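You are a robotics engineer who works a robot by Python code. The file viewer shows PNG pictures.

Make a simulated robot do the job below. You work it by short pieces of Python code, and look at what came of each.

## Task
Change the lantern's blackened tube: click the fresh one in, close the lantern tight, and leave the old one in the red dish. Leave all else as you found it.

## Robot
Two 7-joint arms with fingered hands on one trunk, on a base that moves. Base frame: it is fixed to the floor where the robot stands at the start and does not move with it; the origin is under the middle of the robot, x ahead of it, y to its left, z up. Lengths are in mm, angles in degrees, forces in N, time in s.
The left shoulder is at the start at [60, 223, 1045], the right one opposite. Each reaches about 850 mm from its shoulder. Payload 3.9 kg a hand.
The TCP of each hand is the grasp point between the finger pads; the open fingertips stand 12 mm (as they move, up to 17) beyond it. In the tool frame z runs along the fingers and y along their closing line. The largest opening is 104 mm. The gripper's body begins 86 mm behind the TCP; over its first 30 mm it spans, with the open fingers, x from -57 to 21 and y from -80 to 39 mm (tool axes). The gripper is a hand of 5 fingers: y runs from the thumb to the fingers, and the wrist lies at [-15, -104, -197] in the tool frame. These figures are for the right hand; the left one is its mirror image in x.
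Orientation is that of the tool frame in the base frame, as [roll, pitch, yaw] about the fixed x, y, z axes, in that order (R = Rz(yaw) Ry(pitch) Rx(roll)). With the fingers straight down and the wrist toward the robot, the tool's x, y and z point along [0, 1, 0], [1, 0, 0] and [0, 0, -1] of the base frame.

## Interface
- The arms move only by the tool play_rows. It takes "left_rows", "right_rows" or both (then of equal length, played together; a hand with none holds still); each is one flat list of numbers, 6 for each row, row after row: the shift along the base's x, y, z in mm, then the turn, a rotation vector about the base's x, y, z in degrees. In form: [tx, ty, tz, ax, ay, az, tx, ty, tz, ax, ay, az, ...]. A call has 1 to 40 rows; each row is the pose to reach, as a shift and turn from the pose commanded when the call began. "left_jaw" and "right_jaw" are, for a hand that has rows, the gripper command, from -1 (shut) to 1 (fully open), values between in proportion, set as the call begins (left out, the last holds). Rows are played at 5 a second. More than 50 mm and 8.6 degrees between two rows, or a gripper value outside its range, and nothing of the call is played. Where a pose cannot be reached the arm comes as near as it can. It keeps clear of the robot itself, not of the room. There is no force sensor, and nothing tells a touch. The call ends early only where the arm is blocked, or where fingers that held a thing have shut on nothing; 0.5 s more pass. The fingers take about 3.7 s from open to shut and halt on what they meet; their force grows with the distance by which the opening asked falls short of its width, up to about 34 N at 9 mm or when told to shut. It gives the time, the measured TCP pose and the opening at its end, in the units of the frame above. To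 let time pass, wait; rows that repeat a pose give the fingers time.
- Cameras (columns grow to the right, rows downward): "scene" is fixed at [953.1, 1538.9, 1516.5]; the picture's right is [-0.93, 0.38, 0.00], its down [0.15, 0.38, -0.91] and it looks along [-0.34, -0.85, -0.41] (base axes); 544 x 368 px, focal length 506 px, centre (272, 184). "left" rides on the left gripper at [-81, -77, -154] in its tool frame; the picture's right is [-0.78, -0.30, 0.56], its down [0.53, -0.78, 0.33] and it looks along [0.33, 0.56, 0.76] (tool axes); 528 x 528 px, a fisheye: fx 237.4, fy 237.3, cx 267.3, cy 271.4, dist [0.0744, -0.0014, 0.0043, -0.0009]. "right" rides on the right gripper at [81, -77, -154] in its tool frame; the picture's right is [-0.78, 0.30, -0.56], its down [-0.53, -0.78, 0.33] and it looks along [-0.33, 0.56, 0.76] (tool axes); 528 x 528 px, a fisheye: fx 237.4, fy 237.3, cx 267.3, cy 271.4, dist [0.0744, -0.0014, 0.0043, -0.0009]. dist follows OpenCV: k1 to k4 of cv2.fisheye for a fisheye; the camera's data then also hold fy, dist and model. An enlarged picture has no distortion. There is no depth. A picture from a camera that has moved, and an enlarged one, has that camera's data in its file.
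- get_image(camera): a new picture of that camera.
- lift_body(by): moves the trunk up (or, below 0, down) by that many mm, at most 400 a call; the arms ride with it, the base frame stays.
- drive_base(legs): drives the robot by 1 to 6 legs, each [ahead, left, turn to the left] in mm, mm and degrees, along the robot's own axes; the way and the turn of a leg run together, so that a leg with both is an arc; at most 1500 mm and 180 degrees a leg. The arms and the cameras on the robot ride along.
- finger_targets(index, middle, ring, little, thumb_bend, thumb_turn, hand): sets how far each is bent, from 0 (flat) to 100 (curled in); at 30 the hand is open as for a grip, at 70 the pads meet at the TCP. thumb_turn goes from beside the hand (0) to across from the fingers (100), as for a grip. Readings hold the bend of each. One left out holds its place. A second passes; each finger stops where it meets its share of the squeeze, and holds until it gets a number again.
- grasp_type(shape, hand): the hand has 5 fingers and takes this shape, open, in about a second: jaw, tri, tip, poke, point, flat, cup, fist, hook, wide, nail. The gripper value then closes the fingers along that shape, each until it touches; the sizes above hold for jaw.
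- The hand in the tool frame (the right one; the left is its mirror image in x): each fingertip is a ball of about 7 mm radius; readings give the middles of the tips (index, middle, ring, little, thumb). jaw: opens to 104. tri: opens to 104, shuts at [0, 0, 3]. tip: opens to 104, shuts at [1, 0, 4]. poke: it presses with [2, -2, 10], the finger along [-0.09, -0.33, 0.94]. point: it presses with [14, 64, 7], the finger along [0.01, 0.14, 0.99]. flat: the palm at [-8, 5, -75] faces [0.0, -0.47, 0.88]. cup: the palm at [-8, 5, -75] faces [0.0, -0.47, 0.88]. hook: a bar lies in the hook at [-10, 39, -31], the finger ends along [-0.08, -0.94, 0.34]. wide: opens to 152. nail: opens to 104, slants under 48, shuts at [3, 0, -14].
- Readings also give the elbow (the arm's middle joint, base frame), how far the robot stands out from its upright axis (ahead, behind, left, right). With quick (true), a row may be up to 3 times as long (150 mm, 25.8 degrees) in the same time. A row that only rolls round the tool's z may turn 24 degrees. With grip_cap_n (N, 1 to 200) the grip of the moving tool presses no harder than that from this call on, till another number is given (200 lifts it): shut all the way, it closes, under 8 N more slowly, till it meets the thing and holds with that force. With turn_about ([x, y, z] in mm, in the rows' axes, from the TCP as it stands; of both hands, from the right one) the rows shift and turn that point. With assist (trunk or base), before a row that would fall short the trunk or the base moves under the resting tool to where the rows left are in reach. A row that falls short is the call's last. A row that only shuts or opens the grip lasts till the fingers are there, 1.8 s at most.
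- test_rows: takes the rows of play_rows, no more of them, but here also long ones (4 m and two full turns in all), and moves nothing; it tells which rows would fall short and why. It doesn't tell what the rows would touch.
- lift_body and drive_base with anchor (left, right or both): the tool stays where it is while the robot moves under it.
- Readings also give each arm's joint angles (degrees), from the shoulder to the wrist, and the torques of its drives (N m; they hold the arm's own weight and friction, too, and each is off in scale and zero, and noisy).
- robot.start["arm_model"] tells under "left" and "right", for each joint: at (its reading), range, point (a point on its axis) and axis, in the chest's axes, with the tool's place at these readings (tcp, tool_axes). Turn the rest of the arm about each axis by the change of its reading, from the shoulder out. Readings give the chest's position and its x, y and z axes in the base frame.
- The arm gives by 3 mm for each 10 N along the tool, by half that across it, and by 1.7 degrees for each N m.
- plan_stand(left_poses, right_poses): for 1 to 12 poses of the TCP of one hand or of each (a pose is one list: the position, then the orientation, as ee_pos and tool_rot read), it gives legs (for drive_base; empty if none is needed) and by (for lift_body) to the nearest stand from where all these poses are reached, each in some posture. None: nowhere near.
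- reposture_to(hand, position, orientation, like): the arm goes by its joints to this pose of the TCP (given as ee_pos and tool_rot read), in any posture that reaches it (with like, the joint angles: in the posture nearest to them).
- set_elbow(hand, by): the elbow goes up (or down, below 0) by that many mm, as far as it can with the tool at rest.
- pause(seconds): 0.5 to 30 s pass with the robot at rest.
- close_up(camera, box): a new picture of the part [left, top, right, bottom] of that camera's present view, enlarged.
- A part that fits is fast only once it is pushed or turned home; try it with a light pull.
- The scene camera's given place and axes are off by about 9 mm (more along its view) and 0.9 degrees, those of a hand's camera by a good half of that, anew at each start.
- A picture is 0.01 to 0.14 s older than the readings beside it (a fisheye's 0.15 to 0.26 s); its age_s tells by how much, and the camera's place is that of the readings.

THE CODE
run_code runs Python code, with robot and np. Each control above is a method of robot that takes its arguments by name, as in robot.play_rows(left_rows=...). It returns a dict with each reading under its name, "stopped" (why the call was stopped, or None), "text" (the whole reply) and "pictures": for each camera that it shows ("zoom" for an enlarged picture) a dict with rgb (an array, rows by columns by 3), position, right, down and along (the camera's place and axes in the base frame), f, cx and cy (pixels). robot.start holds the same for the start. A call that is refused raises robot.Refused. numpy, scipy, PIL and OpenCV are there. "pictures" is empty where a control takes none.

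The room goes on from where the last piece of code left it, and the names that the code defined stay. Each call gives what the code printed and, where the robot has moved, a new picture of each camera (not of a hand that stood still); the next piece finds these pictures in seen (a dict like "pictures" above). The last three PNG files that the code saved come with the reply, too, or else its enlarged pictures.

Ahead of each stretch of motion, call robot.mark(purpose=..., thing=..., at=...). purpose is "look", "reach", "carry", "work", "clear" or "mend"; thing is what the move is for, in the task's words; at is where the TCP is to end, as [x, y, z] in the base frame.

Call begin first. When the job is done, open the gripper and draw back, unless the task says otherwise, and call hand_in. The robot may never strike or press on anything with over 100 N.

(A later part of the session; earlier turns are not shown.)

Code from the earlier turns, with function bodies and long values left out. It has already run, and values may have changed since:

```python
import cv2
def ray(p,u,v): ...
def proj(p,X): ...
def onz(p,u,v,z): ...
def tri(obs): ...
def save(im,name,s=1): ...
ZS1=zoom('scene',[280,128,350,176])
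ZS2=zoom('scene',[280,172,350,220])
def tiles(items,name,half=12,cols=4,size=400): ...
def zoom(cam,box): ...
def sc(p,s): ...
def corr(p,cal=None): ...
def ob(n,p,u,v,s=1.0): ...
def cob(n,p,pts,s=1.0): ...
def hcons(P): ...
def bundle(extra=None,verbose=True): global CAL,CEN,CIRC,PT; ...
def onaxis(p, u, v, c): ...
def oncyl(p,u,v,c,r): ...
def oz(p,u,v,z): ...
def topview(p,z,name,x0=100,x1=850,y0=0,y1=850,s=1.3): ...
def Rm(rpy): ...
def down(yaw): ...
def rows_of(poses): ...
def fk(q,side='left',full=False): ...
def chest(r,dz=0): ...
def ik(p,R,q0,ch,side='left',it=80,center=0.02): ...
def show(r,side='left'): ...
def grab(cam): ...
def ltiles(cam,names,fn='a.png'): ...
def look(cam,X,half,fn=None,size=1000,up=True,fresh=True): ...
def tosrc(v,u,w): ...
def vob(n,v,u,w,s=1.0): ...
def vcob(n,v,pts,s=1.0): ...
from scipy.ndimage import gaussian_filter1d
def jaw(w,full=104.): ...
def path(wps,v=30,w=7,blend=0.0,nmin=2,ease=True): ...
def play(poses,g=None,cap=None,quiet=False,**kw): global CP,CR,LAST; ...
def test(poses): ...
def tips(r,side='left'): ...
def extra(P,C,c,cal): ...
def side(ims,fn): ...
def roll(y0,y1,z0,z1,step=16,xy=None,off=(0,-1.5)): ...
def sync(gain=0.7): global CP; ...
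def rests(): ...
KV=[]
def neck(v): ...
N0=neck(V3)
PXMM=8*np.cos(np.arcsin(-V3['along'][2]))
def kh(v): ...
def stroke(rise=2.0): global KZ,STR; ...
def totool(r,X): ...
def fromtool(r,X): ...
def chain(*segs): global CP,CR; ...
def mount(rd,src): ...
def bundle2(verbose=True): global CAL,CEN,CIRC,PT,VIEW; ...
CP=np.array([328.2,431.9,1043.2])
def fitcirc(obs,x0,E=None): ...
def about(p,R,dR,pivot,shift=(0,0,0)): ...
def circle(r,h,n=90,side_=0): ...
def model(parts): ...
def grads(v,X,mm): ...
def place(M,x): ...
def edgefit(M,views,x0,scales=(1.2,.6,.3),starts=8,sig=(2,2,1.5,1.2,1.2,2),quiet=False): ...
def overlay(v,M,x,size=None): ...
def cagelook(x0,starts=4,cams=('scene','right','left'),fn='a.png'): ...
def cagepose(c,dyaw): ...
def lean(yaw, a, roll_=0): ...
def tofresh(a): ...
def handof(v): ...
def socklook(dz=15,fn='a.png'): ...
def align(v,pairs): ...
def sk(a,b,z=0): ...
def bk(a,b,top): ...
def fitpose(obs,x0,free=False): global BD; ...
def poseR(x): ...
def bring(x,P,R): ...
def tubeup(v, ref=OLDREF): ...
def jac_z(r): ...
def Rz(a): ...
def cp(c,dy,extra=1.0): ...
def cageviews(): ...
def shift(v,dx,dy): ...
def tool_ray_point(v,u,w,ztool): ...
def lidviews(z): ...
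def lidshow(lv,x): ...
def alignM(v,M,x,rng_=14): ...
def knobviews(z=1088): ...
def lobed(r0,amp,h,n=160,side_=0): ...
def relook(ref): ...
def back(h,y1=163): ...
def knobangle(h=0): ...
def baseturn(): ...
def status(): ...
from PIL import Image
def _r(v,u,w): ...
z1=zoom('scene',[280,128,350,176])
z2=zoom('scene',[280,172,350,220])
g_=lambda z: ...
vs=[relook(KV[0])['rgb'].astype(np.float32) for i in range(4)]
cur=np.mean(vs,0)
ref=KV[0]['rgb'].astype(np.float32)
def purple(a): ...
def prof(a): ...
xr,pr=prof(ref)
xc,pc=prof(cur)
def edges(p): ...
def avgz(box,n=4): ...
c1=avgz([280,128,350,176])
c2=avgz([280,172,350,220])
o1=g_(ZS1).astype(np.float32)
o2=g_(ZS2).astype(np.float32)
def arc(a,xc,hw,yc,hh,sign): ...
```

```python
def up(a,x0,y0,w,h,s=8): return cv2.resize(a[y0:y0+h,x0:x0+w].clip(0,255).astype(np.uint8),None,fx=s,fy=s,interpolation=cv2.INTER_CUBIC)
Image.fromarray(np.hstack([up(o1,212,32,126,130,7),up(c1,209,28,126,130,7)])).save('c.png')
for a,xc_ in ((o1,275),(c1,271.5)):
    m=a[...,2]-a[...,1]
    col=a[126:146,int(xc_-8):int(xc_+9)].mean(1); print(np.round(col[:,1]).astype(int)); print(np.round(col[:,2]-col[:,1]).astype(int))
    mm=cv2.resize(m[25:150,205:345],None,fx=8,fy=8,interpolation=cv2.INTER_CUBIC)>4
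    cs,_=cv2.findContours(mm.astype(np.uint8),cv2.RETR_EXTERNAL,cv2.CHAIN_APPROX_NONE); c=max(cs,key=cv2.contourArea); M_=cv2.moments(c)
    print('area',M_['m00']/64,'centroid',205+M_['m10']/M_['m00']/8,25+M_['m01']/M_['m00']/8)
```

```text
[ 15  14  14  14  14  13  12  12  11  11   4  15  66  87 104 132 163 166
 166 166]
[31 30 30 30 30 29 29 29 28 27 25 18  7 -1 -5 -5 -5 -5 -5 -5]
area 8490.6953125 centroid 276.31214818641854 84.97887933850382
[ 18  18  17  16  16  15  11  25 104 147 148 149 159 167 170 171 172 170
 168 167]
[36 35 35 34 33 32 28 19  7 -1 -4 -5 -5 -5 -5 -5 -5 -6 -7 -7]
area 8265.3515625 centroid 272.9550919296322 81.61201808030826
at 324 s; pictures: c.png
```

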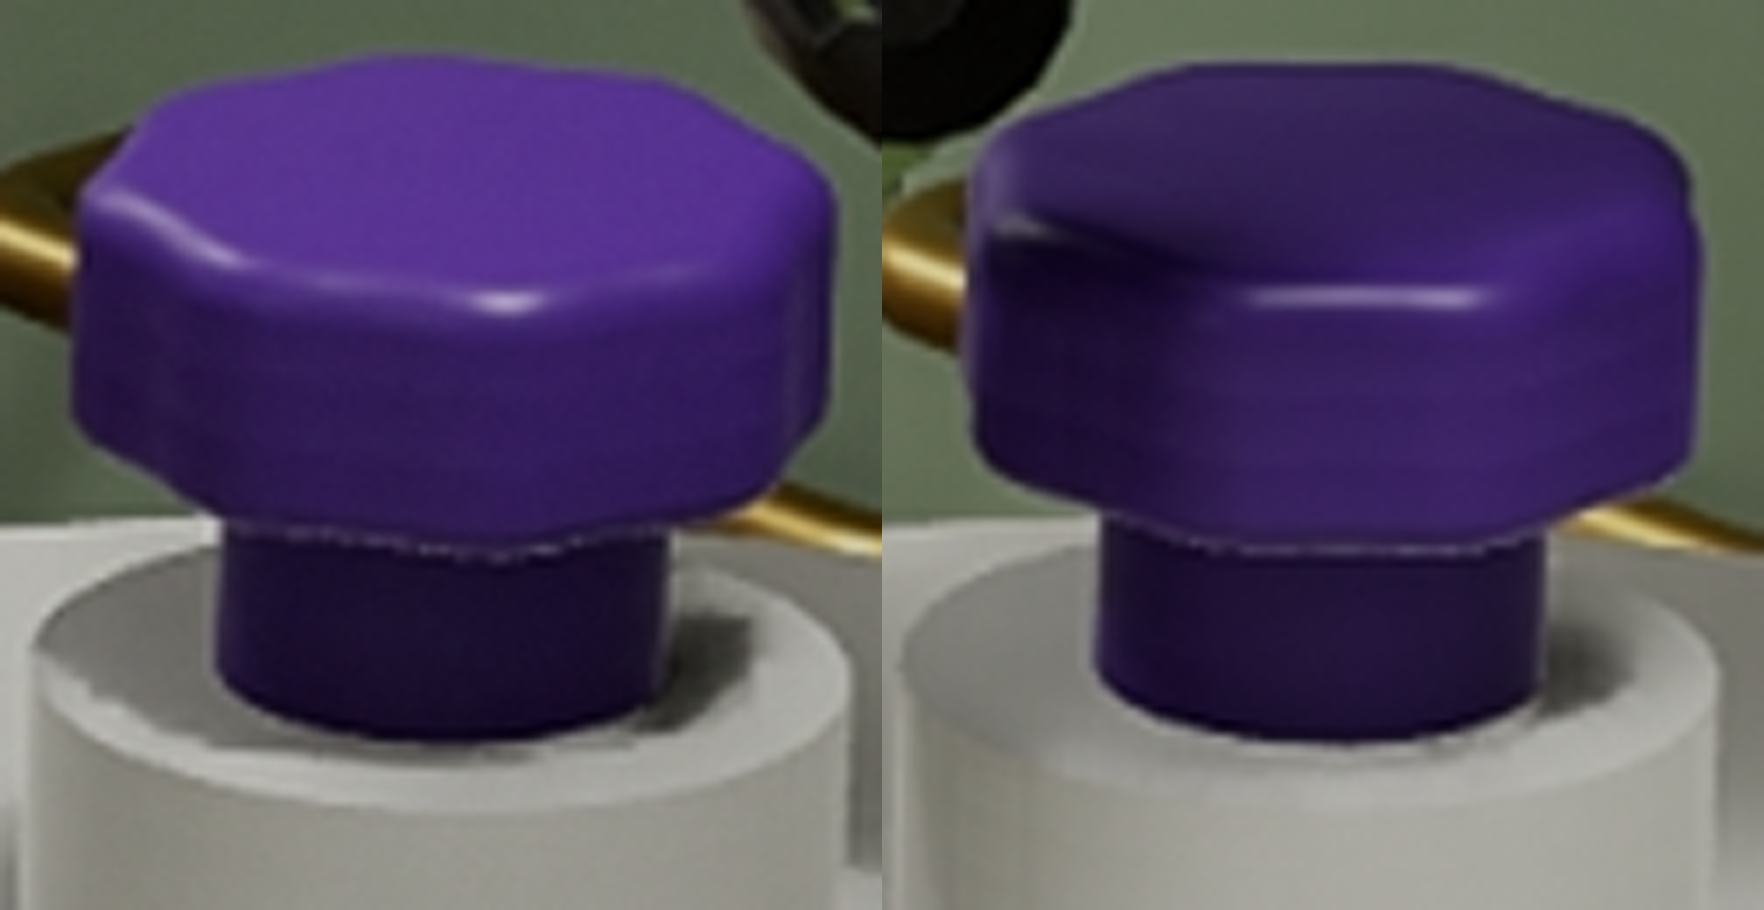

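```python
robot.mark(purpose='clear',thing="the lantern's knob",at=[290,410,1170])
S0=CP.copy()
ps=path([(S0+[2,0,55],None),([290,410,1170],down(85))],v=24,w=4,blend=0.8)
k=next(i for i,(p,R) in enumerate(ps) if p[2]>S0[2]+25)+1
print([p.round(0).tolist() for p,R in ps],k); test(ps)
r=play(ps[:k]); r=play(ps[k:],g=1,cap=200)
```

```text
[[430.0, 424.0, 1098.0], [430.0, 424.0, 1116.0], [425.0, 423.0, 1135.0], [410.0, 422.0, 1146.0], [388.0, 420.0, 1152.0], [365.0, 417.0, 1156.0], [341.0, 415.0, 1160.0], [318.0, 413.0, 1165.0], [299.0, 411.0, 1168.0], [290.0, 410.0, 1170.0]] 2
every row is in reach
t 324.5 n 2 pos [428.2, 425.1, 1115.1] rot [179.6, -0.2, 71.7] err [-2.1  1.1 -1.2] [0.2 0.2 0.3] w 1.6 stop None ["left joints allow a turn about the tool's z of: [160.0, -180.0]"] 
   q [91.1, 86.9, -74.3, 106.1, 93.4, -68.1, 1.3] tau [8.35, -0.75, 10.31, -0.19, -0.08, 1.08, 0.15] elbow [48.1, 544.9, 1229.8]
t 327.0 n 8 pos [287.0, 410.6, 1167.7] rot [179.9, -0.2, 85.2] err [-3.   0.6 -2.3] [ 0.2 -0.1  0.2] w 100.8 stop None ["left joints allow a turn about the tool's z of: [110.0, -50.0]"] 
   q [99.7, 105.5, -64.6, 129.9, 96.8, -83.0, 21.4] tau [2.36, -3.16, 7.99, -2.28, -0.3, 1.06, 0.16] elbow [-57.7, 543.9, 1221.9]
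at 327 s; pictures: scene, left
```

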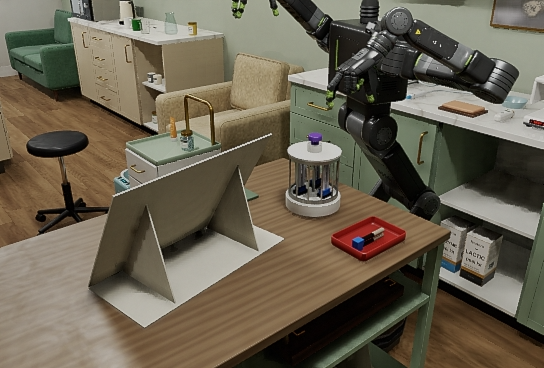

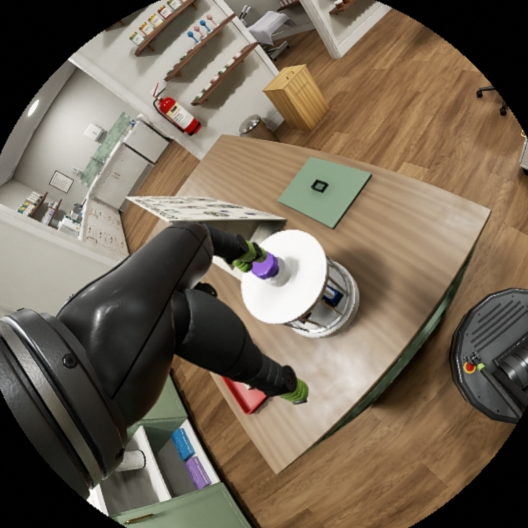

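```python
v1=look('scene',[396,430,990],130); v2=look('scene',[355,648,900],105); v3=look('left',[396,430,990],130)
side([cv2.resize(x['rgb'],(660,660)) for x in (v1,v2,v3)],'b.png')
now=robot.get_image(camera='scene')['pictures']['scene']['rgb']
Image.fromarray(np.hstack([robot.start['pictures']['scene']['rgb'],now])).resize((1958,662),Image.LANCZOS).save('c.png')
```

```text
at 327 s; pictures: b.png, c.png
```

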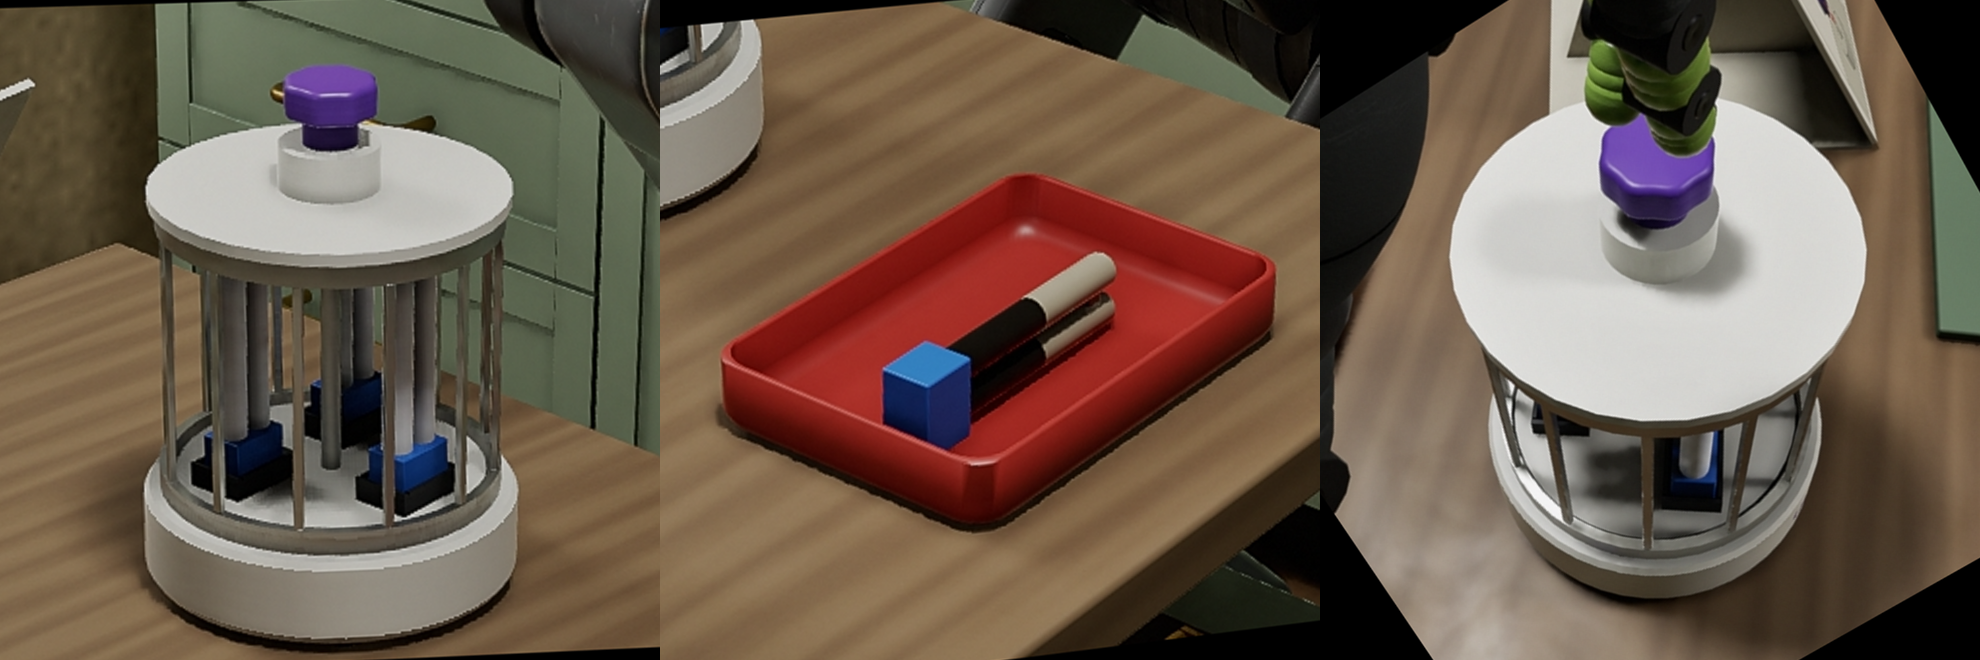

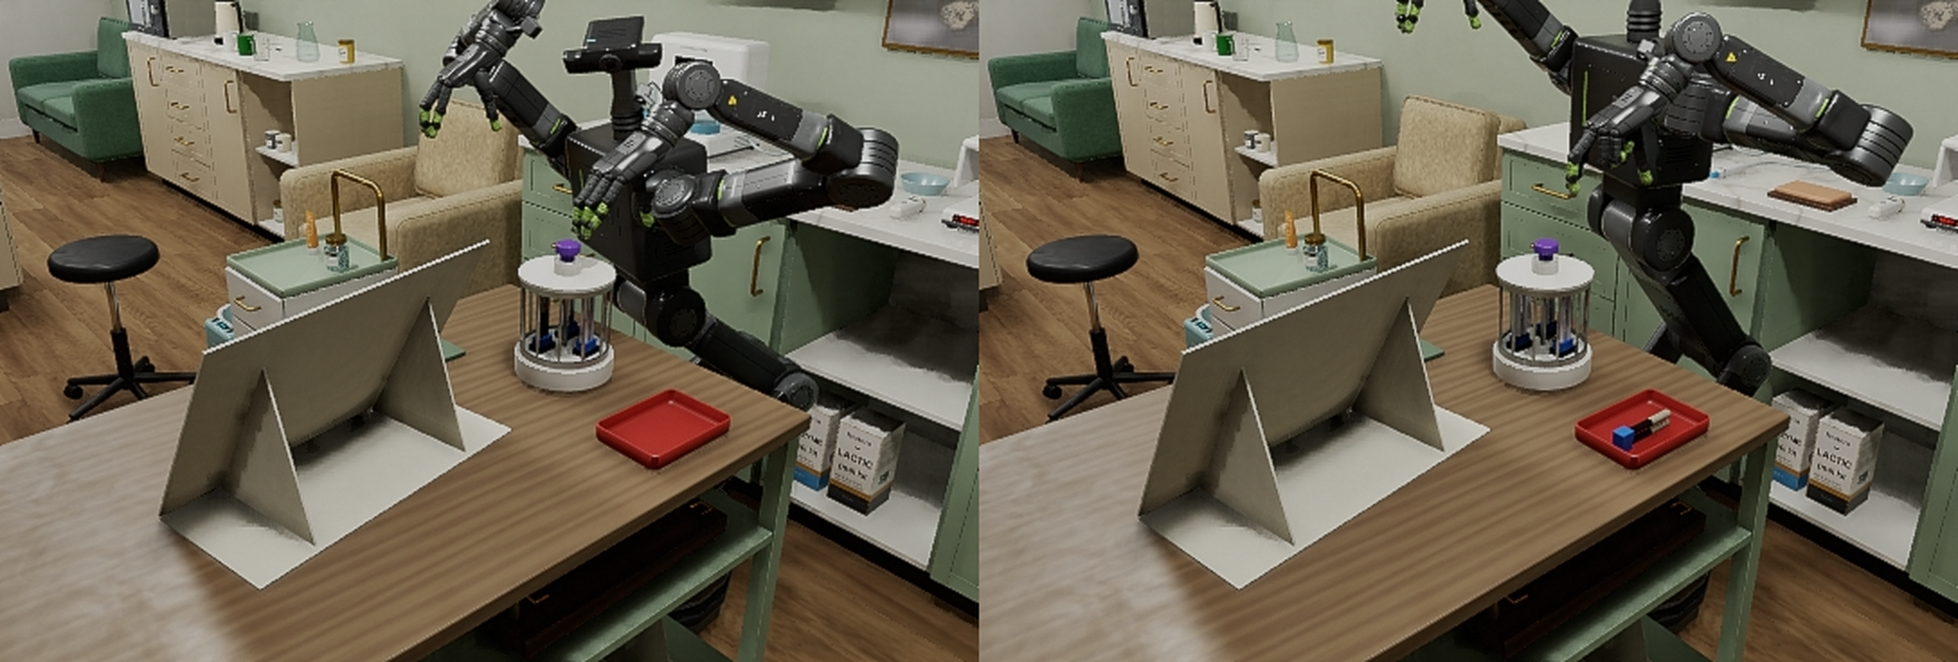

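Request:
hand_in()

```text
Handed in.
```

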